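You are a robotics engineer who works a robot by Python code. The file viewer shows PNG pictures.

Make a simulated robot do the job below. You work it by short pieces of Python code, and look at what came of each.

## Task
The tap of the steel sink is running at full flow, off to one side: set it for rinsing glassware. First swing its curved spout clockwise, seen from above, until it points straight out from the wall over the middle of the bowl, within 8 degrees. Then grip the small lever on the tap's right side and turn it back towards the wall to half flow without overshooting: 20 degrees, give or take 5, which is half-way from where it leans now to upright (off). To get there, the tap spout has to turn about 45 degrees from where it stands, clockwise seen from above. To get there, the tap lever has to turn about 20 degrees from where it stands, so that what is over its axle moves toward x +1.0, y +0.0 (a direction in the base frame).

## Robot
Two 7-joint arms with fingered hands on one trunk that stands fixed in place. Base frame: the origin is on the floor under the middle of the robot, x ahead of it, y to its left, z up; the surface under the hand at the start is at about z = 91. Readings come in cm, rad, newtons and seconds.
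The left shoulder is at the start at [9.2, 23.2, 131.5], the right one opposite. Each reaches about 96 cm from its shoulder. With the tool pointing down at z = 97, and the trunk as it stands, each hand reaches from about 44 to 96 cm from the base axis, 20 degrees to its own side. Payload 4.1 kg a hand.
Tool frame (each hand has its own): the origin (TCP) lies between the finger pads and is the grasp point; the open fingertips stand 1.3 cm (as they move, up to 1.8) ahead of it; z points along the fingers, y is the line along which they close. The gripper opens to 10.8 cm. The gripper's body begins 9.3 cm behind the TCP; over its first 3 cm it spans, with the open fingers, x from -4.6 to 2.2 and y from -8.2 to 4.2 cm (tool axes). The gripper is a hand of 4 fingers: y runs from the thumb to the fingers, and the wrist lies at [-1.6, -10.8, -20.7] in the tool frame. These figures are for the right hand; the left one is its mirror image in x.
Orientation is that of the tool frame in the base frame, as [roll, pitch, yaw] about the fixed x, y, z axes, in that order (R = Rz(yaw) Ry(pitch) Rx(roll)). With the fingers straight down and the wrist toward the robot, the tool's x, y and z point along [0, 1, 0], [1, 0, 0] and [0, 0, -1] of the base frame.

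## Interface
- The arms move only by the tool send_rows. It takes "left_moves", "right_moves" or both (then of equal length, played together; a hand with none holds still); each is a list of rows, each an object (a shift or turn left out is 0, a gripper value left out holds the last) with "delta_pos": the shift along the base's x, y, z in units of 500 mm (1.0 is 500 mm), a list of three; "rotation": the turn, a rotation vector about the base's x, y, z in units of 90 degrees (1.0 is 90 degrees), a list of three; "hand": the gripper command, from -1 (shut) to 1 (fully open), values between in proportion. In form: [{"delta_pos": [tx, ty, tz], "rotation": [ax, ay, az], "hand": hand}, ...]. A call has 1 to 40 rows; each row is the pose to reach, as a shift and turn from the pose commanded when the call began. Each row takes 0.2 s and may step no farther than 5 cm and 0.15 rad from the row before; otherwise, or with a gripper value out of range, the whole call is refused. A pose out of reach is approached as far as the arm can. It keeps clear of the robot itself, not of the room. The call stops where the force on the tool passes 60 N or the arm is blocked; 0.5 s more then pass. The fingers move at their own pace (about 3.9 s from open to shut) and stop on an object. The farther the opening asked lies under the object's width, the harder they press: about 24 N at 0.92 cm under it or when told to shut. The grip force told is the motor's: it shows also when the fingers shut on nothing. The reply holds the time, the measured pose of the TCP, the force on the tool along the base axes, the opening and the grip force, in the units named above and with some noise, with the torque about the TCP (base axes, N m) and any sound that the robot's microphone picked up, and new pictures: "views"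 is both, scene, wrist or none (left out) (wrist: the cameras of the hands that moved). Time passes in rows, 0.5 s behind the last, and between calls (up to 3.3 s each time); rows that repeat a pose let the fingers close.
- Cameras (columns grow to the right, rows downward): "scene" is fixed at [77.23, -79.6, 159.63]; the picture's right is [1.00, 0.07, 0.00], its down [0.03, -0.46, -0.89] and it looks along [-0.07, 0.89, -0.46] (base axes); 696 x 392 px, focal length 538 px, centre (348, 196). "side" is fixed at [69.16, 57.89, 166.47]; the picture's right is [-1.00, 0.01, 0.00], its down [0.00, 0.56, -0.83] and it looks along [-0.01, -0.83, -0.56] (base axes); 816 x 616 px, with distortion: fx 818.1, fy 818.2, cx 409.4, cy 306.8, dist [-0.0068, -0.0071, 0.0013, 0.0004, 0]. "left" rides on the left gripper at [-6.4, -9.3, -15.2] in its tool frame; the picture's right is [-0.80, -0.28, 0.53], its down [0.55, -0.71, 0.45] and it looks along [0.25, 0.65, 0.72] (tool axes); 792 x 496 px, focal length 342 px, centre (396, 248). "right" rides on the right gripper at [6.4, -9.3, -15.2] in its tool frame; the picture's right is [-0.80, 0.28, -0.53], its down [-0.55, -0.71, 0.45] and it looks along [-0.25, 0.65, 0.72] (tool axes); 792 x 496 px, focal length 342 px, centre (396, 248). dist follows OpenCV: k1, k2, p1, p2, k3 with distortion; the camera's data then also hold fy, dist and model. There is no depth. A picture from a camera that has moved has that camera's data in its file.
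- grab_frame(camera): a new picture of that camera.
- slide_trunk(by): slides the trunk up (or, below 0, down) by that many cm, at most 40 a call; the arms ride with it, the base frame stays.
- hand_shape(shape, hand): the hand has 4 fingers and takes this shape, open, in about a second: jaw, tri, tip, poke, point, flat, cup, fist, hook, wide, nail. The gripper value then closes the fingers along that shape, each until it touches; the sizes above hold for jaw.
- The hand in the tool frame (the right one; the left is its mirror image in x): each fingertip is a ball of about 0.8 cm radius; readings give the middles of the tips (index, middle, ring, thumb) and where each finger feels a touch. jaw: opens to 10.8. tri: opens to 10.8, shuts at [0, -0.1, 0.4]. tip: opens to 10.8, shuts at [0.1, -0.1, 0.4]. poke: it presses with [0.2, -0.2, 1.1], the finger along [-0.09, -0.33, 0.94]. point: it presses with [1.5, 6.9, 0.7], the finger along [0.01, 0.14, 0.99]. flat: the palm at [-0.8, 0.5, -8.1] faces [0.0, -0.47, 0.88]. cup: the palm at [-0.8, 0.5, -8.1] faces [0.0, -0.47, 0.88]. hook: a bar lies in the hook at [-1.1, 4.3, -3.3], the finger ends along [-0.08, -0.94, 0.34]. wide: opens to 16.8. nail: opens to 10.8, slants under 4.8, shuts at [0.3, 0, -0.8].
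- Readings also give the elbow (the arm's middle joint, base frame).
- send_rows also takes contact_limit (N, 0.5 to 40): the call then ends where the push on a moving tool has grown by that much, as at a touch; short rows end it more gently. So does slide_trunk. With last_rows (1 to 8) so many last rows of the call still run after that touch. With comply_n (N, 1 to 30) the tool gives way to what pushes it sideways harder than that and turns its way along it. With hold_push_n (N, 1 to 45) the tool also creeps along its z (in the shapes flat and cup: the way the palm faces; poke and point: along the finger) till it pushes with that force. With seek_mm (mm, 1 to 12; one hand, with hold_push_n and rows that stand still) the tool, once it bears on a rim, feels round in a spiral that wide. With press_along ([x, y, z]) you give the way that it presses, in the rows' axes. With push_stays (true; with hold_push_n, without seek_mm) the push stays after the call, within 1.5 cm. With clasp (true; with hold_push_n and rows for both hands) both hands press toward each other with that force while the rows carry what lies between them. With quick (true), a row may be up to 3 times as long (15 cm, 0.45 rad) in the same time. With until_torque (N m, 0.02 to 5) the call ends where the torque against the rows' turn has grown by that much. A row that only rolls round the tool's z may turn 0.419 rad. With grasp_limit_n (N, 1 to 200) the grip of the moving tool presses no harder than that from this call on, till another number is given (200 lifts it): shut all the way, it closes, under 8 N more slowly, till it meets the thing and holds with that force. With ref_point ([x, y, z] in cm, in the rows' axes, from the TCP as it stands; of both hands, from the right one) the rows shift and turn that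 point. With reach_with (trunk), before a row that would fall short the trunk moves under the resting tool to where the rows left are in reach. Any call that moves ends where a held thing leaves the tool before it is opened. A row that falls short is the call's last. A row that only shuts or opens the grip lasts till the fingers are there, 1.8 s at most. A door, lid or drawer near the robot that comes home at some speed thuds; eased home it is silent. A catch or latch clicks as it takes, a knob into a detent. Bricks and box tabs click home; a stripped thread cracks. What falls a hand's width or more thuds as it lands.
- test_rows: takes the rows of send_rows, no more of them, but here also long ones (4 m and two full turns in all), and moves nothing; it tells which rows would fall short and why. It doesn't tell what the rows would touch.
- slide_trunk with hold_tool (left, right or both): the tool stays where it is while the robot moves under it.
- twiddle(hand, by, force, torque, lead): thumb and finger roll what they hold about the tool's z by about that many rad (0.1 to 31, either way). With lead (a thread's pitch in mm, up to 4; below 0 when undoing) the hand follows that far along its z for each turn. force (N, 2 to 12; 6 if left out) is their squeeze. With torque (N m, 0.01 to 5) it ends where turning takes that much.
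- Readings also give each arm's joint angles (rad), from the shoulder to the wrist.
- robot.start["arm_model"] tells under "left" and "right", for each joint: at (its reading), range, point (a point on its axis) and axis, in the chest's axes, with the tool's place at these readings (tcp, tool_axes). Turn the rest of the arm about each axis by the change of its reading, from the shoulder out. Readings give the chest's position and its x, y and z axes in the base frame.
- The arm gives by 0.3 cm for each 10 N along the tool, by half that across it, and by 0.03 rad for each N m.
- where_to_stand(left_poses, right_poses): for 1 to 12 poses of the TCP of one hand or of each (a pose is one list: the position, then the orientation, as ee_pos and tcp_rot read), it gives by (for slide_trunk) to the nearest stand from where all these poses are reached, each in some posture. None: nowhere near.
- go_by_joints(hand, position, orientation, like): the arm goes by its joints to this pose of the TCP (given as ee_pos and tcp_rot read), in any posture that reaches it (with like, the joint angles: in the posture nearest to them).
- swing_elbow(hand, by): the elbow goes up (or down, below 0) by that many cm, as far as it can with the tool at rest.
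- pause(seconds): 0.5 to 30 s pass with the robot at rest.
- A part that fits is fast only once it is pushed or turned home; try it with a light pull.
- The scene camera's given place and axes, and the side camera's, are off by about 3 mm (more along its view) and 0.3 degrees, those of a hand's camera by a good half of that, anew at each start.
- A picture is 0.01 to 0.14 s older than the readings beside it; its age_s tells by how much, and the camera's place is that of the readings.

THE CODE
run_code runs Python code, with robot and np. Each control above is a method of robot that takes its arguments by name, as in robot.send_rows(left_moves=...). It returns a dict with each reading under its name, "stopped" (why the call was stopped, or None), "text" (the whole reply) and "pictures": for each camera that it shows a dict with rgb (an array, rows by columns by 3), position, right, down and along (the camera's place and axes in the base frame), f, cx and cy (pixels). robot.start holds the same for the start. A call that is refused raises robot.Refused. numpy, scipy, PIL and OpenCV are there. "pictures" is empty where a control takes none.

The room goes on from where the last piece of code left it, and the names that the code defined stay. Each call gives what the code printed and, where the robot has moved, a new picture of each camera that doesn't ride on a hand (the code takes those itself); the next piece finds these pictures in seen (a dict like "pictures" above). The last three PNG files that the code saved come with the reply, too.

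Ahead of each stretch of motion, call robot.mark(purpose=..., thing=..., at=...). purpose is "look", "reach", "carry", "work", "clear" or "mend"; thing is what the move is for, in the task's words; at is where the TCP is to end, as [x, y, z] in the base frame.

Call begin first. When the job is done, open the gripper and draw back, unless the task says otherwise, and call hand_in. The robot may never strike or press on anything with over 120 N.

Request:
begin()

```text
The code runs in /workdir/runs/start0.
clock: 0.0
left_ee_pos: [49.55, 16.48, 130.13]
left_tcp_rot: [-3.139, 0.0, 1.571]
left_force: [0.5, 0.1, -0.5]
left_wrist_torque: [0.02, 0.02, -0.01]
left_finger_gap: 10.77
left_grip_force: 0.0
left_shape: jaw
left_fingertips: [[-0.95, 6.03, 0.35], [1.0, 6.09, 0.38], [2.77, 6.24, -0.05], [0.75, -6.08, 0.23]]
left_joint angles: [1.702, 1.265, -0.986, 2.098, -1.644, 1.621, -1.92]
left_elbow: [32.74, 50.4, 145.1]
right_ee_pos: [57.88, -33.86, 130.4]
right_tcp_rot: [-3.141, 0.001, 1.57]
right_force: [-0.6, -0.3, 0.6]
right_wrist_torque: [-0.03, 0.0, -0.03]
right_finger_gap: 10.77
right_grip_force: 0.1
right_shape: jaw
right_fingertips: [[0.96, 6.08, 0.44], [-0.98, 6.1, 0.38], [-2.71, 6.21, 0.01], [-0.72, -6.15, 0.24]]
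right_joint angles: [1.119, 1.443, -0.527, 2.19, 1.4, -1.588, 0.993]
right_elbow: [25.57, -57.48, 135.62]
trunk travel left (down, up): [-79.8, 14.2]
chest position: [0.52, 0.04, 129.06]
chest axes: [[1.0, -0.0004, -0.0036], [0.0004, 1.0, 0.0005], [0.0036, -0.0005, 1.0]]
at 0 s; pictures: scene, side
```

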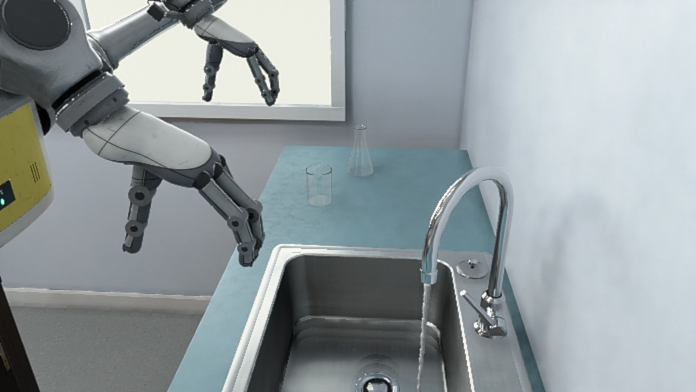

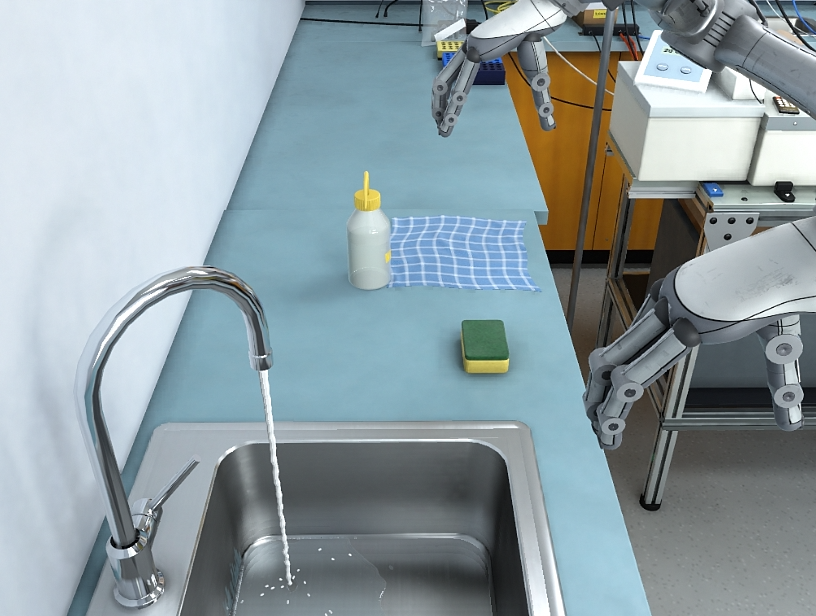

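```python
from PIL import Image
import cv2
print(robot.start.keys())
P={}
for c in ['scene','side','left','right']:
    r=robot.grab_frame(camera=c)
    P[c]=r['pictures'][c]
    print(c,{k:v for k,v in P[c].items() if k!='rgb'})
def crop(p,box,s,name):
    im=Image.fromarray(p['rgb']).crop(box)
    im=im.resize((im.width*s,im.height*s),Image.BICUBIC); im.save(name)
crop(P['scene'],(400,150,560,360),5,'a.png')
crop(P['side'],(50,250,310,616),3,'b.png')
Image.fromarray(np.vstack([P['left']['rgb'],P['right']['rgb']])).save('c.png')
print(robot.start['arm_model'])
```

```text
dict_keys(['stopped', 'text', 'clock', 'left_ee_pos', 'left_tcp_rot', 'left_force', 'left_wrist_torque', 'left_finger_gap', 'left_grip_force', 'left_shape', 'left_fingertips', 'left_joint angles', 'left_elbow', 'right_ee_pos', 'right_tcp_rot', 'right_force', 'right_wrist_torque', 'right_finger_gap', 'right_grip_force', 'right_shape', 'right_fingertips', 'right_joint angles', 'right_elbow', 'trunk travel left (down, up)', 'chest position', 'chest axes', 'pictures', 'arm_model'])
scene {'position': array([ 77.23, -79.6 , 159.63]), 'right': array([0.9973, 0.0734, 0.    ]), 'down': array([ 0.0335, -0.4556, -0.8896]), 'along': array([-0.0653,  0.8872, -0.4568]), 'f': 538.5, 'cx': 348.0, 'cy': 196.0, 'age_s': 0.081}
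side {'position': array([ 69.16,  57.89, 166.47]), 'right': array([-1.    ,  0.0087,  0.    ]), 'down': array([ 0.0049,  0.559 , -0.8291]), 'along': array([-0.0072, -0.8291, -0.5591]), 'f': 818.1, 'cx': 409.4, 'cy': 306.8, 'fy': 818.2, 'dist': array([-0.0068, -0.0071,  0.0013,  0.0004,  0.    ]), 'model': 'radial', 'age_s': 0.101}
left {'position': array([ 40.36,   9.98, 145.5 ]), 'right': array([-0.284 , -0.798 , -0.5316]), 'down': array([-0.7048,  0.5496, -0.4485]), 'along': array([ 0.65  ,  0.2473, -0.7185]), 'f': 342.4, 'cx': 396.0, 'cy': 248.0, 'age_s': 0.026}
right {'position': array([ 48.53, -27.39, 145.61]), 'right': array([ 0.2837, -0.7975,  0.5324]), 'down': array([-0.7058, -0.5496, -0.4471]), 'along': array([ 0.6491, -0.2488, -0.7188]), 'f': 342.4, 'cx': 396.0, 'cy': 248.0, 'age_s': 0.052}
{'left': {'at': [1.70257, 1.26536, -0.98541, 2.09771, -1.6448, 1.62211, -1.91916], 'range': [[-1.15192, 2.96706], [-0.40143, 2.56563], [-2.56563, 2.56563], [0.03491, 2.51327], [-2.86234, 2.86234], [-2.00713, 2.00713], [-3.00197, 3.00197]], 'point': [[6.54, 16.63, 0.04], [8.68, 23.27, 2.4], [15.15, 32.04, 6.03], [32.15, 50.48, 15.99], [37.18, 41.64, 20.22], [37.7, 18.34, 22.09], [41.03, 18.34, 17.72]], 'axis': [[0.0011, -0.9555, -0.295], [-0.1347, -0.2925, 0.9467], [-0.563, -0.7636, -0.316], [0.5628, -0.0743, -0.8232], [-0.2399, 0.9384, -0.2487], [0.7472, 0.3421, 0.5698], [-0.6066, 0.0009, 0.795]], 'slides': [False, False, False, False, False, False, False], 'tcp': [48.64, 16.7, 1.47], 'tool_axes': [[-0.0001, 1.0, -0.0012], [1.0, 0.0001, 0.0061], [0.0061, -0.0012, -1.0]]}, 'right': {'at': [1.11858, 1.44304, -0.52674, 2.19074, 1.39888, -1.58773, 0.99239], 'range': [[-1.15192, 2.96706], [-0.40143, 2.56563], [-2.56563, 2.56563], [0.03491, 2.51327], [-2.86234, 2.86234], [-2.00713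, 2.00713], [-3.00197, 3.00197]], 'point': [[6.54, -16.5, 0.06], [8.49, -23.49, 1.24], [12.77, -34.09, 2.36], [25.24, -57.66, 6.53], [32.13, -50.5, 11.33], [45.99, -35.27, 22.37], [49.33, -35.27, 18.0]], 'axis': [[-0.0011, -0.9552, 0.296], [-0.4339, -0.2663, -0.8607], [0.3727, -0.9228, 0.0976], [-0.491, -0.1069, 0.8646], [0.4244, 0.8374, 0.3445], [0.6656, -0.5464, 0.5083], [0.6066, -0.0006, -0.795]], 'slides': [False, False, False, False, False, False, False], 'tcp': [56.94, -33.66, 1.74], 'tool_axes': [[0.0002, 1.0, -0.0006], [1.0, -0.0002, 0.006], [0.006, -0.0006, -1.0]]}}
at 0 s; pictures: a.png, b.png, c.png
```

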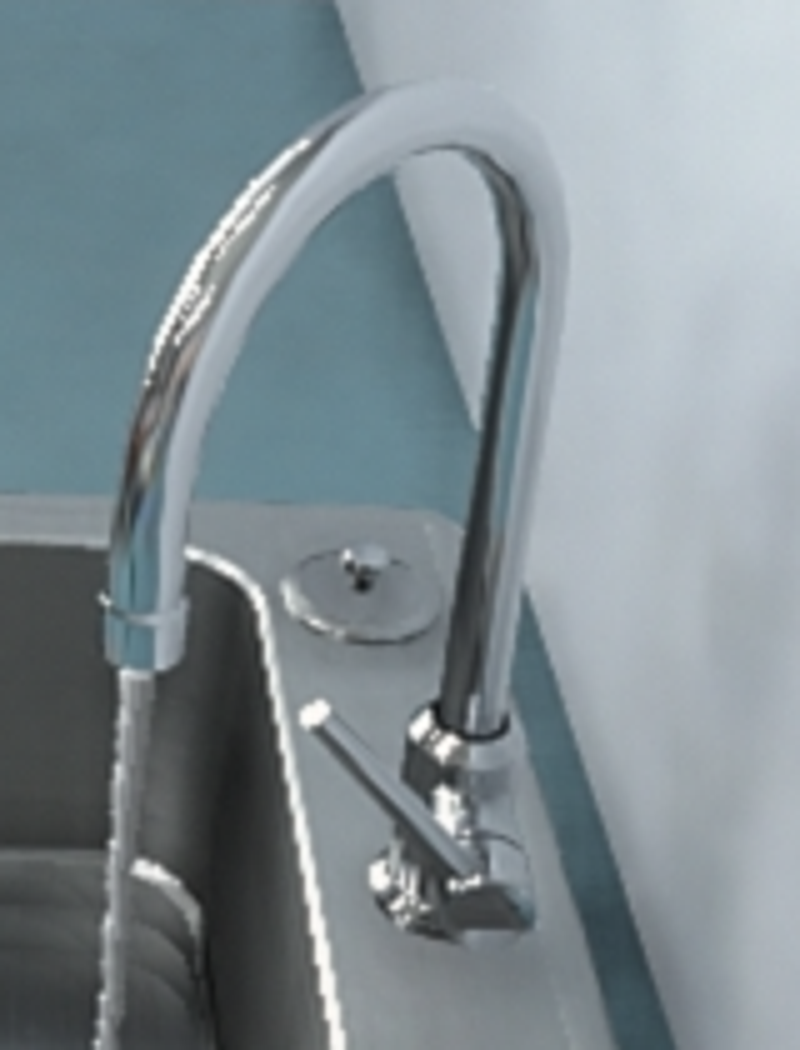

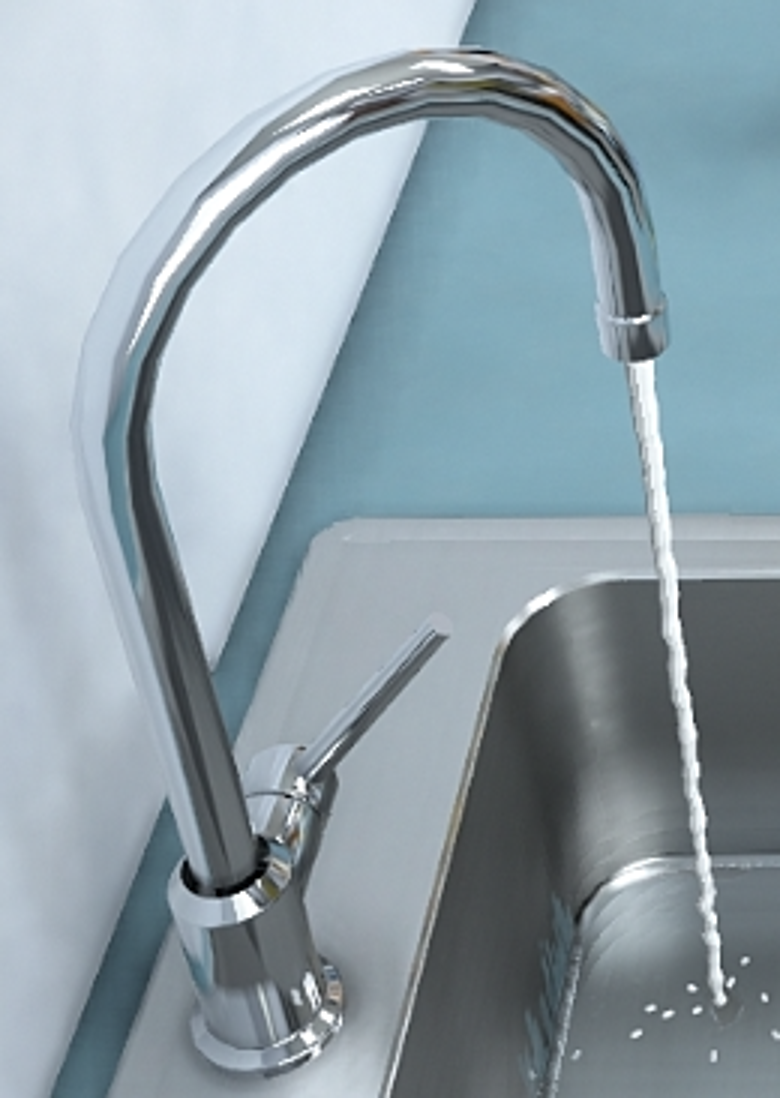

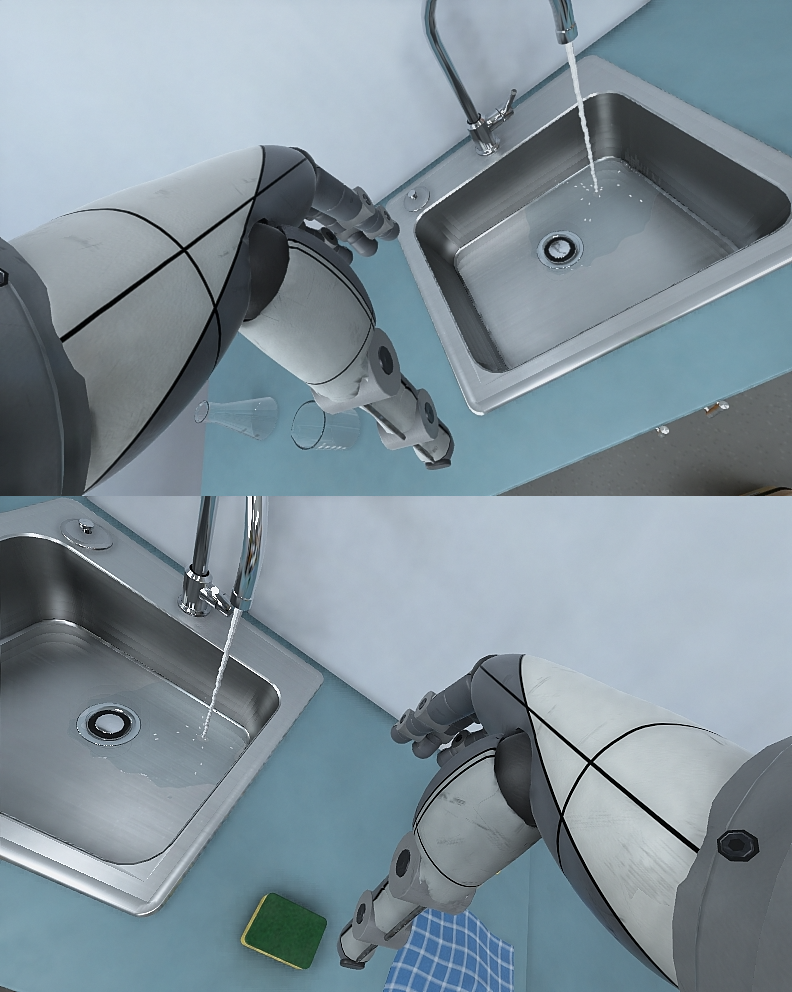

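```python
def ray(p,u,v):
    if 'dist' in p:
        K=np.array([[p['f'],0,p['cx']],[0,p['fy'],p['cy']],[0,0,1]])
        x,y=cv2.undistortPoints(np.array([[[u,v]]],float),K,np.array(p['dist']))[0,0]
    else:
        x,y=(u-p['cx'])/p['f'],(v-p['cy'])/p['f']
    d=p['along']+x*p['right']+y*p['down']
    return np.array(p['position']),d/np.linalg.norm(d)
def proj(p,X):
    X=np.atleast_2d(X).astype(float)-p['position']
    c=np.stack([X@p['right'],X@p['down'],X@p['along']],1)
    if 'dist' in p:
        K=np.array([[p['f'],0,p['cx']],[0,p['fy'],p['cy']],[0,0,1]])
        return cv2.projectPoints(c,np.zeros(3),np.zeros(3),K,np.array(p['dist']))[0][:,0]
    return np.stack([p['cx']+p['f']*c[:,0]/c[:,2],p['cy']+p['f']*c[:,1]/c[:,2]],1)
def tri(obs):
    A=np.zeros((3,3));b=np.zeros(3)
    for p,u,v in obs:
        o,d=ray(p,u,v);M=np.eye(3)-np.outer(d,d);A+=M;b+=M@o
    X=np.linalg.solve(A,b)
    return X.round(2),[ (proj(p,X)[0]-[u,v]).round(1) for p,u,v in obs]
sc=lambda u,v:(P['scene'],400+u/5,150+v/5)
si=lambda u,v:(P['side'],50+u/3,250+v/3)
print('nozzle',tri([sc(143,660),si(636,352)]))
print('lever tip',tri([sc(315,713),si(441,623)]))
print('collar',tri([sc(472,722),si(225,868)]))
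print('lever root',tri([sc(470,868),si(305,778)]))
crop(P['left'],(410,0,610,200),5,'a.png')
crop(P['right'],(150,0,310,160),6,'b.png')
```

```text
nozzle (array([ 84.56, -12.61, 111.05]), [array([ 0.6, -0.1]), array([0.8, 0.1])])
lever tip (array([ 91.18,  -5.74, 104.23]), [array([ 0.8, -0.2]), array([1.2, 0.2])])
collar (array([98.04,  0.9 , 99.16]), [array([ 0.6, -0.2]), array([1. , 0.2])])
lever root (array([97.16, -4.91, 97.24]), [array([ 0.1, -0. ]), array([0.2, 0.1])])
at 0 s; pictures: a.png, b.png
```

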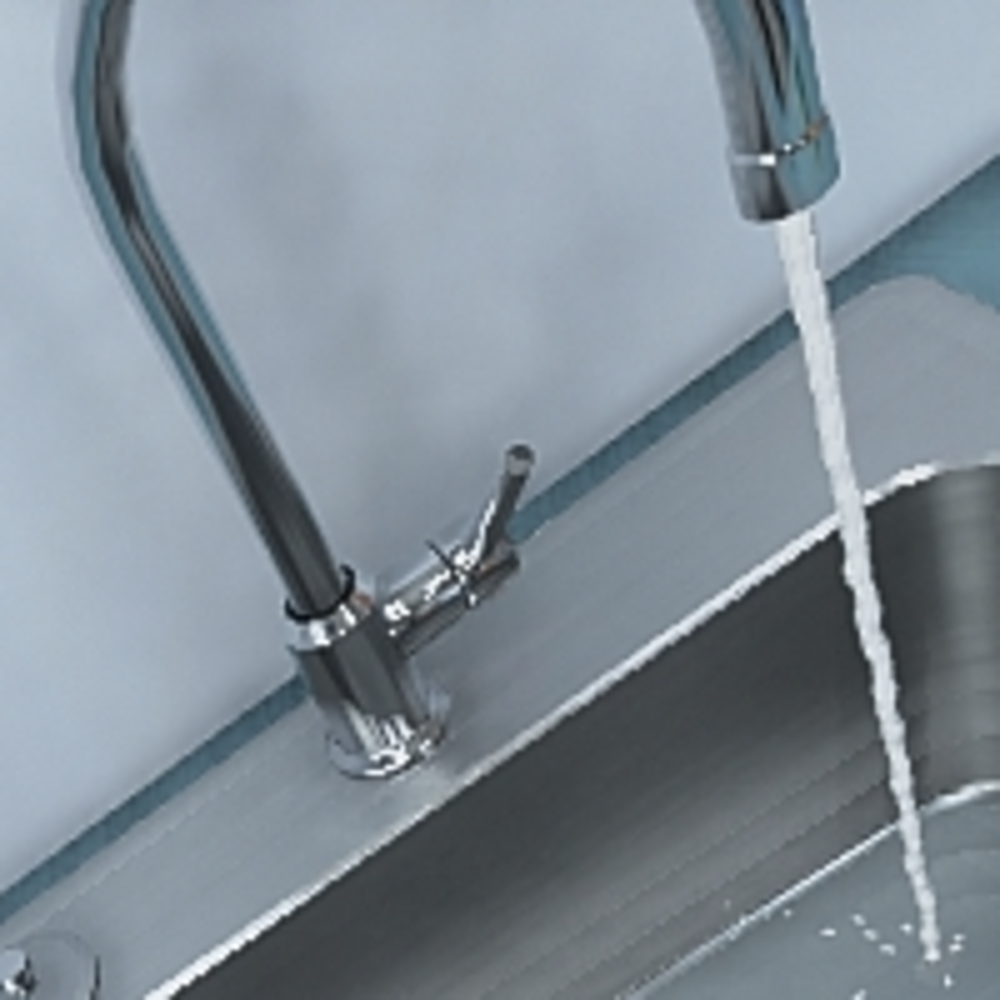

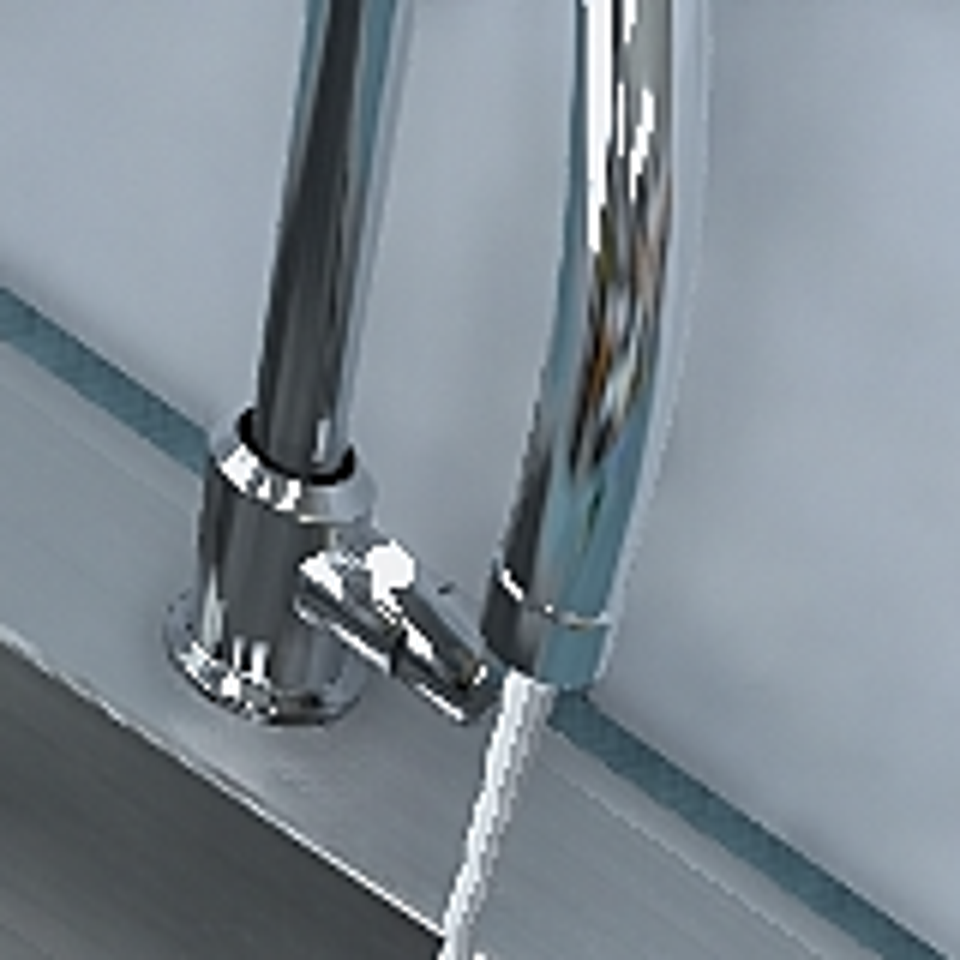

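```python
le=lambda u,v:(P['left'],410+u/5,v/5)
ri=lambda u,v:(P['right'],150+u/6,v/6)
print('nozzle',tri([sc(143,655),si(636,348),le(790,195),ri(540,660)]))
print('lever tip',tri([sc(315,713),si(441,623),le(519,459),ri(390,567)]))
print('collar',tri([sc(472,722),si(225,868),le(320,595),ri(297,445)]))
print('lever root',tri([sc(470,868),si(305,778),le(487,555),ri(465,680)]))
def onz(p,u,v,z):
    o,d=ray(p,u,v);return (o+d*(z-o[2])/d[2]).round(1)
print('drain',tri([(P['scene'],378,386),(P['left'],560,249),(P['right'],108,722-496)]))
for uv in [(223,210),(105,520),(70,612),(535,212),(648,612),(160,424),(525,422)]: print('side',uv,onz(P['side'],*uv,91))
for uv in [(467,150),(545,390),(285,147),(168,390)]: print('scene',uv,onz(P['scene'],*uv,91))
```

```text
nozzle (array([ 84.44, -12.77, 111.39]), [array([-0. , -0.4]), array([ 1.7, -2. ]), array([-0.8,  5.3]), array([ 3.7, -1.9])])
lever tip (array([ 91.11,  -5.89, 104.42]), [array([ 0.5, -0.6]), array([ 2., -2.]), array([-0.4,  3.9]), array([ 2.9, -1.2])])
collar (array([97.98,  0.75, 99.41]), [array([ 0.5, -0.8]), array([ 1.5, -2.6]), array([-0.2,  3.6]), array([ 2.7, -0.6])])
lever root (array([97.01, -5.36, 97.07]), [array([-0.5,  2.4]), array([ 2.8, -1.9]), array([-0.8,  2.5]), array([ 1.7, -3.8])])
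drain (array([77.17,  0.62, 75.13]), [array([-1.4, -0.6]), array([-0.7,  1.2]), array([ 3.6, -0.5])])
side (223, 210) [105.2 -89.1  91. ]
side (105, 520) [104.9  -9.   91. ]
side (70, 612) [104.8   3.7  91. ]
side (535, 212) [ 42.9 -87.6  91. ]
side (648, 612) [43.3  4.2 91. ]
side (160, 424) [102.4 -25.8  91. ]
side (525, 422) [ 52.7 -25.8  91. ]
scene (467, 150) [104.7  90.2  91. ]
scene (545, 390) [104.7 -13.4  91. ]
scene (285, 147) [43.4 88.4 91. ]
scene (168, 390) [ 43.1 -17.9  91. ]
at 0 s; pictures: none, as the robot has not moved
```

```python
AX=np.array([98.0,0.85]); RS=19.1
def spout(ang,zc=114.5,zn=111.1):
    d=np.array([-np.cos(np.radians(ang)),-np.sin(np.radians(ang))])
    pts=[[*AX,z] for z in np.linspace(91,zc,16)]
    for t in np.linspace(0,np.pi,21): pts.append([*(AX+d*RS/2*(1-np.cos(t))),zc+RS/2*np.sin(t)])
    pts+=[[*(AX+d*RS),z] for z in np.linspace(zc,zn,4)]
    return np.array(pts)
AXL=np.array([98.0,-4.9,96.1])
def lever(ang,r):
    a=np.radians(ang); return AXL+np.array([-np.sin(a)*r,-0.085*r,np.cos(a)*r])
def over(p,box,s,pts,name=None):
    im=Image.fromarray(p['rgb']).crop(box); im=np.array(im.resize((im.width*s,im.height*s),Image.BICUBIC))
    for u,v in proj(p,pts): cv2.circle(im,(int((u-box[0])*s),int((v-box[1])*s)),3,(255,0,0),-1)
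    if name: Image.fromarray(im).save(name)
    return im
pts=np.vstack([spout(45),[lever(40,r) for r in np.linspace(0,10.7,6)],[[98,y,96.1] for y in (-6.3,-3.5)]])
over(P['scene'],(400,150,560,360),5,pts,'a.png');over(P['side'],(50,250,310,616),3,pts,'b.png')
crop(P['scene'],(0,0,300,280),3,'c.png')
```

```text
at 0 s; pictures: a.png, b.png, c.png
```

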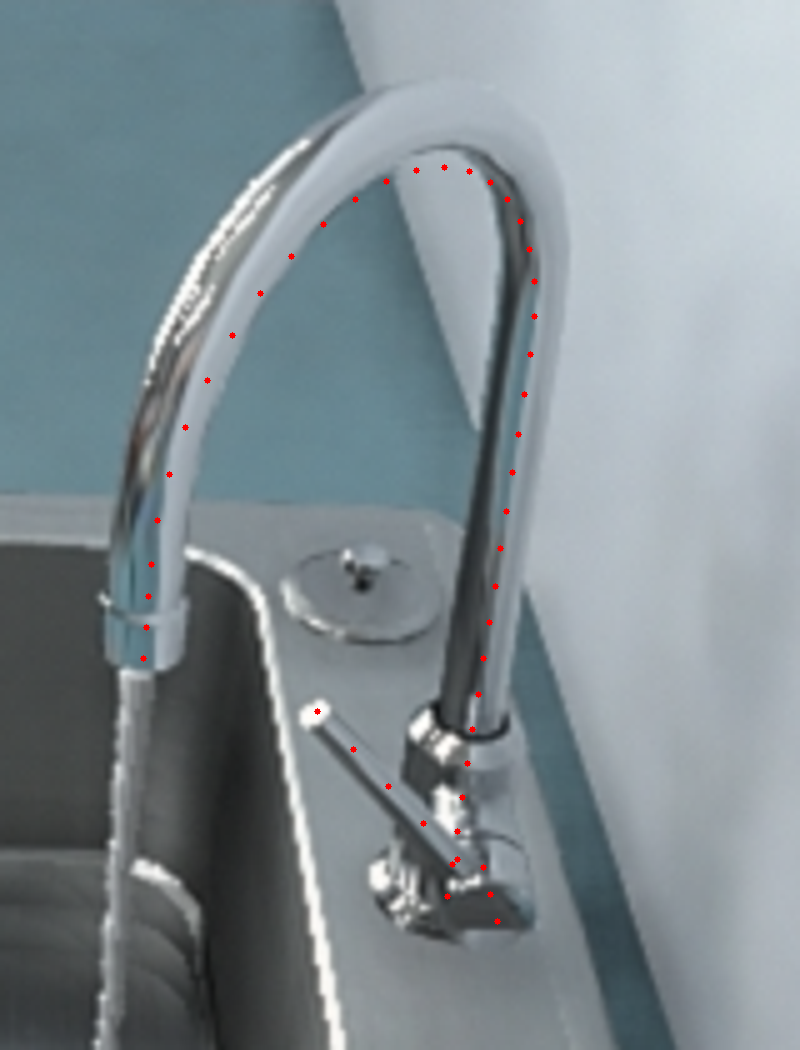

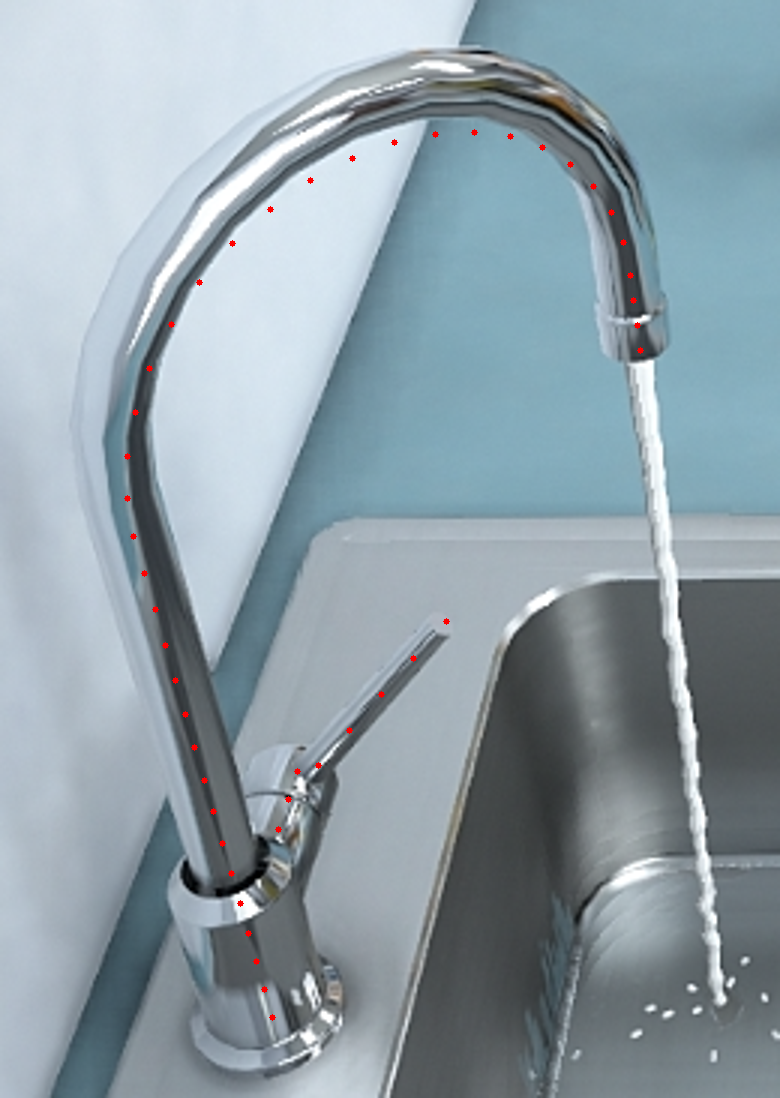

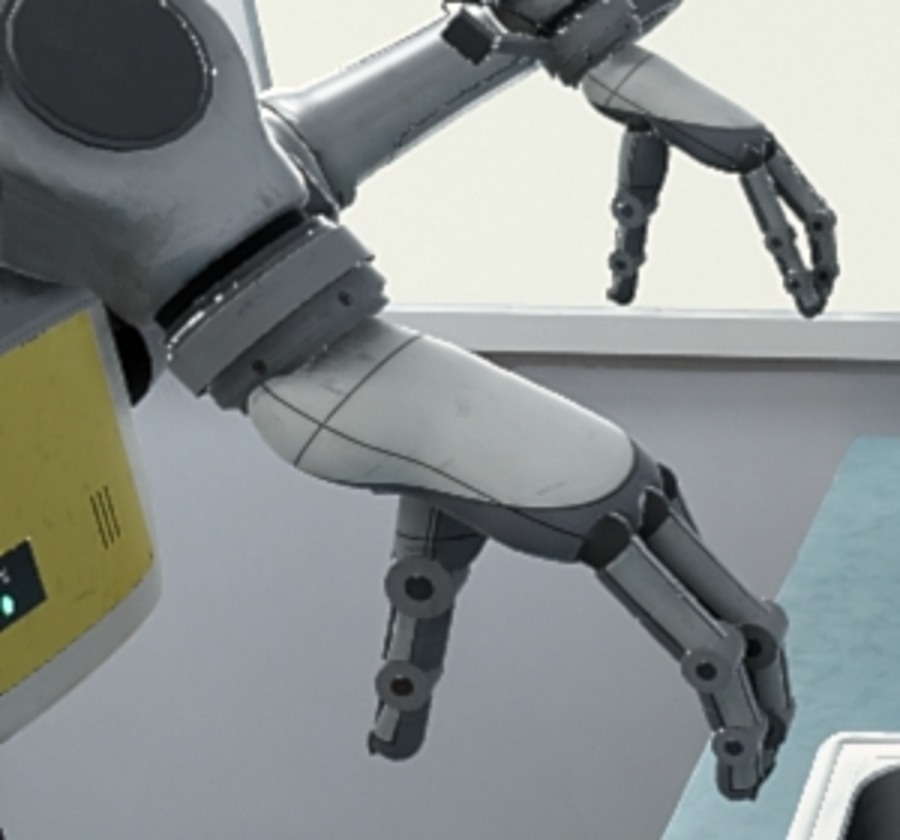

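```python
from scipy.spatial.transform import Rotation as Ro, Slerp
from scipy.optimize import least_squares
ZC=116.7
am=robot.start['arm_model']['right']
S=robot.start
def fk(q,chest=None):
    R=np.eye(3);t=np.zeros(3);pts=[]
    for i in range(7):
        p=np.array(am['point'][i]);a=np.array(am['axis'][i])
        pts.append(R@p+t)
        Ri=Ro.from_rotvec(a*(q[i]-am['at'][i])).as_matrix()
        t=t+R@(p-Ri@p);R=R@Ri
    C=np.array(S['chest axes']).T;c=np.array(S['chest position'] if chest is None else chest)
    return C@(R@np.array(am['tcp'])+t)+c, C@R@np.array(am['tool_axes']).T, np.array(pts)@C.T+c
print(fk(S['right_joint angles']))
def frame(y,z):
    y=np.array(y,float);z=np.array(z,float);y/=np.linalg.norm(y);z-=y*(z@y);z/=np.linalg.norm(z)
    return np.stack([np.cross(y,z),y,z],1)
rd=np.radians
def Rsp(yaw,b): return frame([np.sin(rd(yaw)),-np.cos(rd(yaw)),0],[np.cos(rd(yaw))*np.cos(rd(b)),np.sin(rd(yaw))*np.cos(rd(b)),-np.sin(rd(b))])
def Rlv(ang,phi,b):
    a=np.array([-np.sin(rd(ang)),0,np.cos(rd(ang))]);t=np.array([np.cos(rd(ang)),0,np.sin(rd(ang))]);s=np.array([0,-1.,0])
    return frame(np.cos(rd(phi))*t+np.sin(rd(phi))*s,-a*np.sin(rd(b))+np.cos(rd(b))*(np.sin(rd(phi))*t-np.cos(rd(phi))*s))
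def noz(ang,z): return np.array([*(AX+RS*np.array([-np.cos(rd(ang)),-np.sin(rd(ang))])),z])
def pose(p,R): return [float(v) for v in [*p,*Ro.from_matrix(R).as_euler('xyz')]]
W=np.array([-1.6,-10.8,-20.7]);CAM=np.array([6.4,-9.3,-15.2])
for yaw in (60,70,80):
  for b in (20,30):
    r=robot.where_to_stand(right_poses=[pose(noz(a,117),Rsp(yaw-45+a,b)) for a in (45,22,0)])
    print('spout',yaw,b,r['text'])
for phi in (0,15,30,45):
  for b in (35,45,55):
    r=robot.where_to_stand(right_poses=[pose(lever(a,8.8),Rlv(a,phi,b)) for a in (40,20,17)])
    print('lever',phi,b,r.get('by'),[(lever(a,8.8)+Rlv(a,phi,b)@W).round(1) for a in (40,20)],[(lever(a,8.8)+Rlv(a,phi,b)@CAM).round(1) for a in (40,20)])
```

```text
(array([ 57.45191205, -33.64418426, 130.5767403 ]), array([[ 1.34380253e-03,  1.00002271e+00,  1.38649477e-03],
       [ 9.99999144e-01, -1.35038558e-03,  8.42853971e-04],
       [ 8.44950166e-04,  1.38543526e-03, -1.00002347e+00]]), array([[  7.053616  , -16.462646  , 129.088206  ],
       [  9.00546635, -23.45377356, 130.25847532],
       [ 13.28650902, -34.05538617, 131.35925589],
       [ 25.76462217, -57.63046504, 135.47633535],
       [ 32.67805473, -50.48047414, 140.25761803],
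       [ 46.59528137, -35.27159047, 151.25483472],
       [ 49.91510606, -35.26906578, 146.86944416]]))
spout 60 20 by: 0.0
spout 60 30 by: 0.0
spout 70 20 by: 0.0
spout 70 30 by: 0.0
spout 80 20 by: 0.0
spout 80 30 by: 0.0
lever 0 35 None [array([ 77.3, -23.5, 104. ]), array([ 81.2, -23.5, 110.6])] [array([ 76.2, -14.4, 107.6]), array([ 81.5, -14.4, 114.3])]
lever 0 45 None [array([ 75.4, -21.4, 106.2]), array([ 80.2, -21.4, 113.4])] [array([ 75.4, -11.9, 108.6]), array([ 81. , -11.9, 115.5])]
lever 0 55 None [array([ 73.8, -18.8, 108.2]), array([ 79.4, -18.8, 115.7])] [array([ 74.9,  -9.1, 109.2]), array([ 80.7,  -9.1, 116.3])]
lever 15 35 -20.0 [array([ 74. , -20.1, 101.3]), array([ 77.2, -20.1, 109.1])] [array([ 74.7, -11.7, 106.3]), array([ 79.6, -11.7, 113.6])]
lever 15 45 -20.0 [array([ 72.5, -18.1, 103.9]), array([ 76.7, -18.1, 112.1])] [array([ 74.4,  -9.3, 107.7]), array([ 79.8,  -9.3, 115.1])]
lever 15 55 -10.0 [array([ 71.4, -15.6, 106.2]), array([ 76.5, -15.6, 114.7])] [array([ 74.4,  -6.6, 108.8]), array([ 80.2,  -6.6, 116.1])]
lever 30 35 -20.0 [array([ 71.5, -15.7,  99.2]), array([ 74.2, -15.7, 108. ])] [array([ 73.8,  -8.6, 105.5]), array([ 78.5,  -8.6, 113.2])]
lever 30 45 -20.0 [array([ 70.5, -13.9, 102.1]), array([ 74.2, -13.9, 111.2])] [array([ 74. ,  -6.4, 107.4]), array([ 79.3,  -6.4, 114.9])]
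lever 30 55 -20.0 [array([ 69.8, -11.7, 104.9]), array([ 74.5, -11.7, 114. ])] [array([ 74.5,  -4. , 108.9]), array([ 80.3,  -4. , 116.2])]
lever 45 35 -20.0 [array([ 70. , -10.7,  97.9]), array([ 72.3, -10.7, 107.4])] [array([ 73.6,  -5.3, 105.3]), array([ 78.2,  -5.3, 113.1])]
lever 45 45 -20.0 [array([ 69.3,  -9.2, 101.1]), array([ 72.7,  -9.2, 110.6])] [array([ 74.1,  -3.5, 107.5]), array([ 79.5,  -3.5, 115. ])]
lever 45 55 -20.0 [array([ 69. ,  -7.3, 104.2]), array([ 73.6,  -7.3, 113.6])] [array([ 75.1,  -1.5, 109.4]), array([ 81. ,  -1.5, 116.4])]
at 0 s; pictures: scene, side
```

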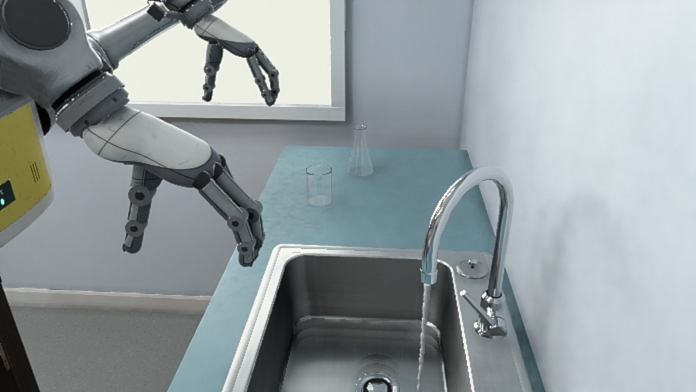

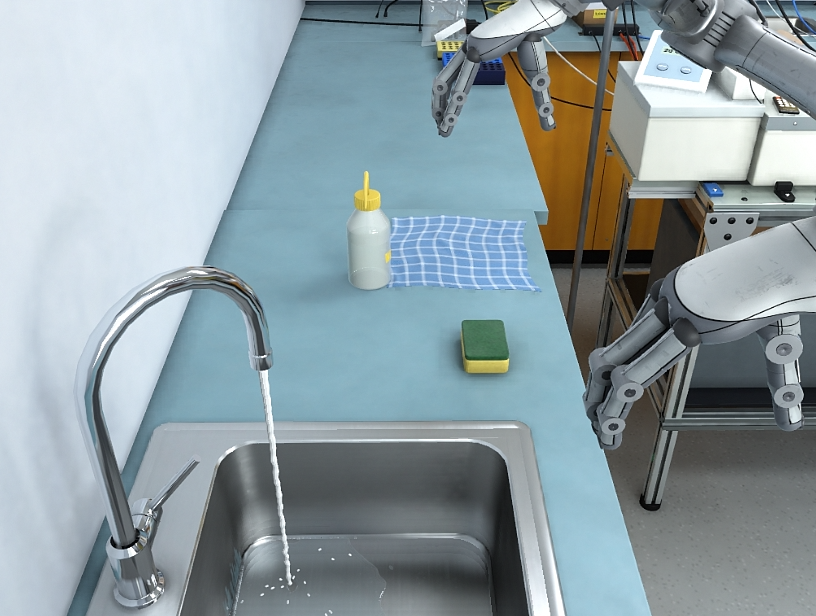

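```python
lo,hi=np.array(am['range']).T
def ik(p,R,q0,chest):
    def f(q):
        a,B,_=fk(q,chest)
        return np.r_[a-p,20*Ro.from_matrix(B@R.T).as_rotvec(),0.15*(q-q0)]
    r=least_squares(f,np.clip(q0,lo+1e-3,hi-1e-3),bounds=(lo,hi));return r.x,np.linalg.norm(r.fun[:6])
def interp(p0,R0,p1,R1,n):
    sl=Slerp([0,1],Ro.from_matrix([R0,R1]))
    return [(p0+(p1-p0)*t,sl(t).as_matrix()) for t in np.linspace(0,1,n+1)[1:]]
for dz in (-12,-16,-20):
    ch=np.array(S['chest position'])+[0,0,dz]
    q=np.array(S['right_joint angles']);p,R,_=fk(q,ch)
    print('dz',dz)
    for nm,p1,R1 in [('sp45',noz(45,117),Rsp(78,20)),('sp0',noz(0,117),Rsp(33,20)),('l40',lever(40,8.8),Rlv(40,22,40)),('l20',lever(20,8.8),Rlv(20,22,40)),('l15',lever(15,8.8),Rlv(15,22,40))]:
        for a,B in interp(p,R,p1,R1,12): q,e=ik(a,B,q,ch)
        p,R=p1,R1
        print(nm,q.round(2),round(e,2),fk(q,ch)[2][[3,5]].round(1).tolist())
```

```text
dz -12
sp45 [ 1.04  0.71 -0.47  1.49  1.13 -0.8   1.36] 0.0 [[41.2, -41.3, 107.2], [69.7, -30.0, 122.6]]
sp0 [ 1.05  0.2  -0.64  1.64 -0.22 -1.53  2.3 ] 0.0 [[43.1, -22.9, 100.6], [56.2, -1.0, 122.6]]
l40 [ 0.89  0.14 -0.19  0.85 -0.88  0.06  2.07] 0.0 [[39.9, -23.5, 95.4], [72.1, -17.3, 101.6]]
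l20 [ 1.26  0.55 -1.27  0.91  0.01 -0.23  2.45] 0.0 [[45.5, -32.8, 110.3], [75.5, -17.3, 110.1]]
l15 [ 1.38  0.57 -1.49  0.89  0.27 -0.21  2.45] 0.0 [[46.3, -32.1, 114.2], [76.8, -17.3, 112.0]]
dz -16
sp45 [ 1.11  0.72 -0.46  1.47  1.15 -0.84  1.38] 0.0 [[42.0, -41.2, 105.7], [69.7, -30.0, 122.6]]
sp0 [ 1.15  0.26 -0.67  1.65 -0.12 -1.59  2.34] 0.0 [[44.9, -24.0, 100.7], [56.2, -1.0, 122.6]]
l40 [ 0.93  0.27 -0.42  0.93 -0.77 -0.06  2.21] 0.0 [[41.2, -27.3, 93.7], [72.1, -17.3, 101.6]]
l20 [ 1.32  0.59 -1.3   0.99  0.18 -0.29  2.34] 0.0 [[45.8, -33.6, 109.1], [75.5, -17.3, 110.1]]
l15 [ 1.44  0.6  -1.49  0.96  0.44 -0.26  2.3 ] 0.0 [[46.4, -32.6, 112.9], [76.8, -17.3, 112.0]]
dz -20
sp45 [ 1.18  0.73 -0.46  1.44  1.18 -0.89  1.39] 0.0 [[42.8, -40.9, 104.3], [69.7, -30.0, 122.6]]
sp0 [ 1.25  0.31 -0.7   1.65 -0.01 -1.63  2.37] 0.0 [[46.3, -24.9, 100.8], [56.2, -1.0, 122.6]]
l40 [ 1.    0.38 -0.6   1.   -0.61 -0.16  2.27] 0.0 [[42.5, -30.3, 92.8], [72.1, -17.3, 101.6]]
l20 [ 1.39  0.63 -1.33  1.03  0.32 -0.32  2.26] 0.0 [[46.0, -34.0, 107.9], [75.5, -17.3, 110.1]]
l15 [ 1.5   0.63 -1.5   1.    0.6  -0.3   2.2 ] 0.0 [[46.4, -32.8, 111.6], [76.8, -17.3, 112.0]]
at 0 s; pictures: none, as the robot has not moved
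```

```python
def meas(r): return np.array(r['right_ee_pos'],float),Ro.from_euler('xyz',r['right_tcp_rot']).as_matrix()
def show(r):
    print({k.replace('right_',''):v for k,v in r.items() if k.startswith('right') or k in('stopped','clock','chest position')})
def mkrows(path):
    rows=[]
    for p,R,h in path:
        d={'delta_pos':[float(v) for v in (p-CMD[0])/50],'rotation':[float(v) for v in Ro.from_matrix(R@CMD[1].T).as_rotvec()/(np.pi/2)]}
        if h is not None:d['hand']=float(h)
        rows.append(d)
    return rows
def go(path,**kw):
    global CMD,last
    r=robot.send_rows(right_moves=mkrows(path),**kw);last=r
    CMD=meas(r) if r['stopped'] else (path[-1][0].copy(),path[-1][1].copy())
    show(r);m=meas(r);print('err',(m[0]-path[-1][0]).round(2),np.degrees(Ro.from_matrix(m[1]@path[-1][1].T).as_rotvec()).round(1))
    return r
gap=lambda g:2*g/10.8-1
def bez(ps,t):
    ps=[np.array(p,float) for p in ps]
    while len(ps)>1: ps=[a+(b-a)*t for a,b in zip(ps[:-1],ps[1:])]
    return ps[0]
ss=lambda t:(lambda u:u*u*(3-2*u))(np.clip(t,0,1))
def sl(R0,R1,t): return Slerp([0,1],Ro.from_matrix([R0,R1]))(float(np.clip(t,0,1))).as_matrix()
RG=Rsp(75,20); PG=noz(45,118)+np.array([.07,.07,0])+0.45*RG[:,2]
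robot.mark(purpose='reach',thing='tap spout',at=PG.round(1).tolist())
last=robot.slide_trunk(by=-12);show(last);CMD=meas(last)
p0,R0=CMD;n=16
path=[(bez([p0,p0+[10,2,1.5],PG-11*RG[:,2],PG],ss(t)),sl(R0,RG,ss(t/0.85)),gap(10.8-3.3*ss(t/0.7))) for t in np.linspace(0,1,n+1)[1:]]
print(robot.test_rows(right_moves=mkrows(path))['text'])
for p,R,h in path: print(p.round(1),(R.T@(noz(45,118)-p)).round(1))
```

```text
{'stopped': None, 'clock': 2.0, 'ee_pos': [57.79, -33.73, 118.38], 'tcp_rot': [-3.141, -0.001, 1.57], 'force': [0.2, 0.2, -0.5], 'wrist_torque': [0.0, 0.01, 0.0], 'finger_gap': 10.77, 'grip_force': 0.1, 'shape': 'jaw', 'fingertips': [[0.96, 6.08, 0.44], [-0.98, 6.1, 0.38], [-2.71, 6.21, 0.01], [-0.72, -6.15, 0.24]], 'joint angles': [1.119, 1.442, -0.525, 2.19, 1.4, -1.59, 0.993], 'elbow': [25.75, -57.52, 123.74], 'chest position': [0.29, -0.23, 117.26]}
every row is in reach
right fingertips at the last pose, as now bent (base frame): [[90.7, -13.1, 118.7], [90.6, -13.8, 116.9], [90.3, -14.7, 115.3], [78.7, -10.7, 117.2]]
[ 58.1 -33.7 118.4] [21.1 26.3  0.9]
[ 59.1 -33.4 118.6] [21.  25.1  2.3]
[ 60.7 -33.  118.8] [20.6 23.2  4.4]
[ 62.7 -32.3 119.1] [19.6 20.7  6.8]
[ 65.2 -31.2 119.4] [17.9 17.7  9.2]
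[ 68.  -29.8 119.7] [15.4 14.4 11.1]
[ 71.  -28.  119.9] [12.3 11.2 12.1]
[ 74.  -25.9 120.1] [ 9.   8.1 12.1]
[ 76.7 -23.7 120.1] [ 5.9  5.4 11. ]
[ 79.2 -21.3 119.9] [3.4 3.3 9.2]
[ 81.1 -19.  119.6] [1.6 1.7 6.9]
[ 82.6 -16.8 119.2] [0.6 0.8 4.6]
[ 83.7 -14.9 118.8] [0.1 0.2 2.5]
[ 84.3 -13.5 118.3] [0.  0.  0.9]
[ 84.6 -12.5 118. ] [-0.  -0.  -0.2]
[ 84.7 -12.2 117.8] [-0.  -0.  -0.5]
at 2 s; pictures: scene, side
```

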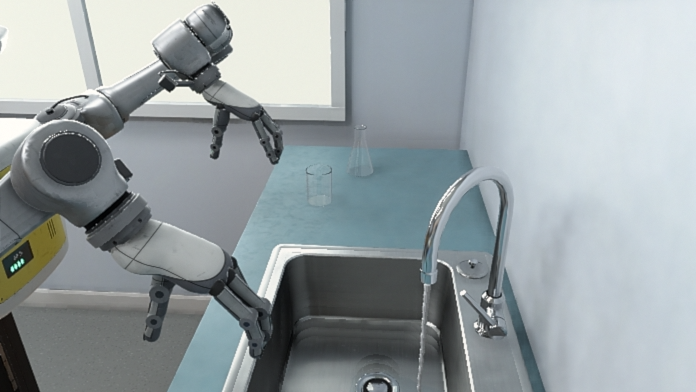

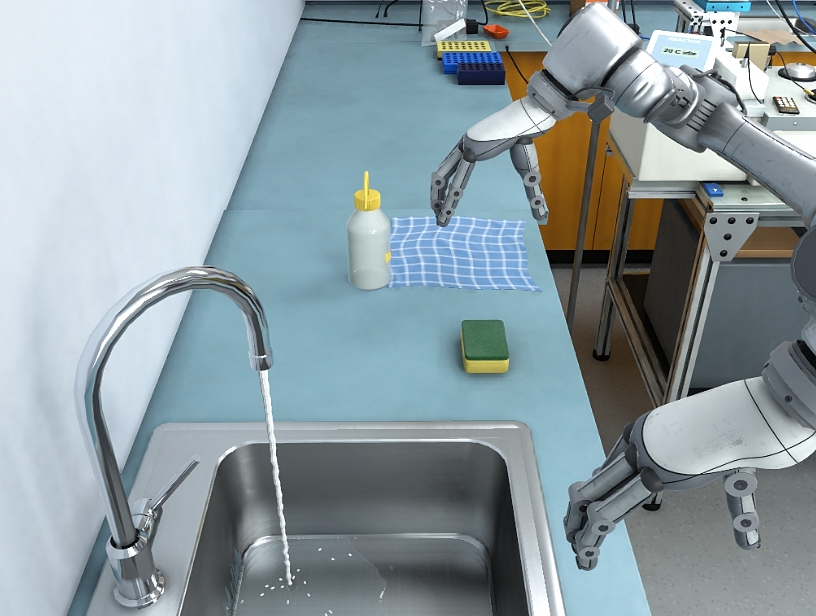

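```python
r=go(path,views='wrist')
pw=r['pictures']['right']
over(pw,(0,0,792,496),2,np.vstack([spout(45,ZC),[lever(40,x) for x in np.linspace(0,10.7,6)]]),'a.png')
```

```text
{'stopped': None, 'clock': 6.1, 'ee_pos': [84.7, -12.29, 117.92], 'tcp_rot': [3.136, -1.221, 1.312], 'force': [-0.1, -0.5, -0.3], 'wrist_torque': [0.02, 0.04, 0.01], 'finger_gap': 7.49, 'grip_force': 0.0, 'shape': 'jaw', 'fingertips': [[0.91, 4.48, 0.39], [-0.98, 4.56, 0.47], [-2.72, 4.59, -0.08], [-0.45, -4.58, 0.29]], 'joint angles': [1.04, 0.707, -0.482, 1.538, 1.002, -0.81, 1.491], 'elbow': [41.07, -41.43, 107.49], "right joints allow a turn about the tool's z of": [1.571, -0.524], 'chest position': [0.55, 0.04, 117.16]}
err [ 0.03 -0.11  0.07] [-0.1 -0.1 -0.1]
at 6 s; pictures: scene, side, a.png
```

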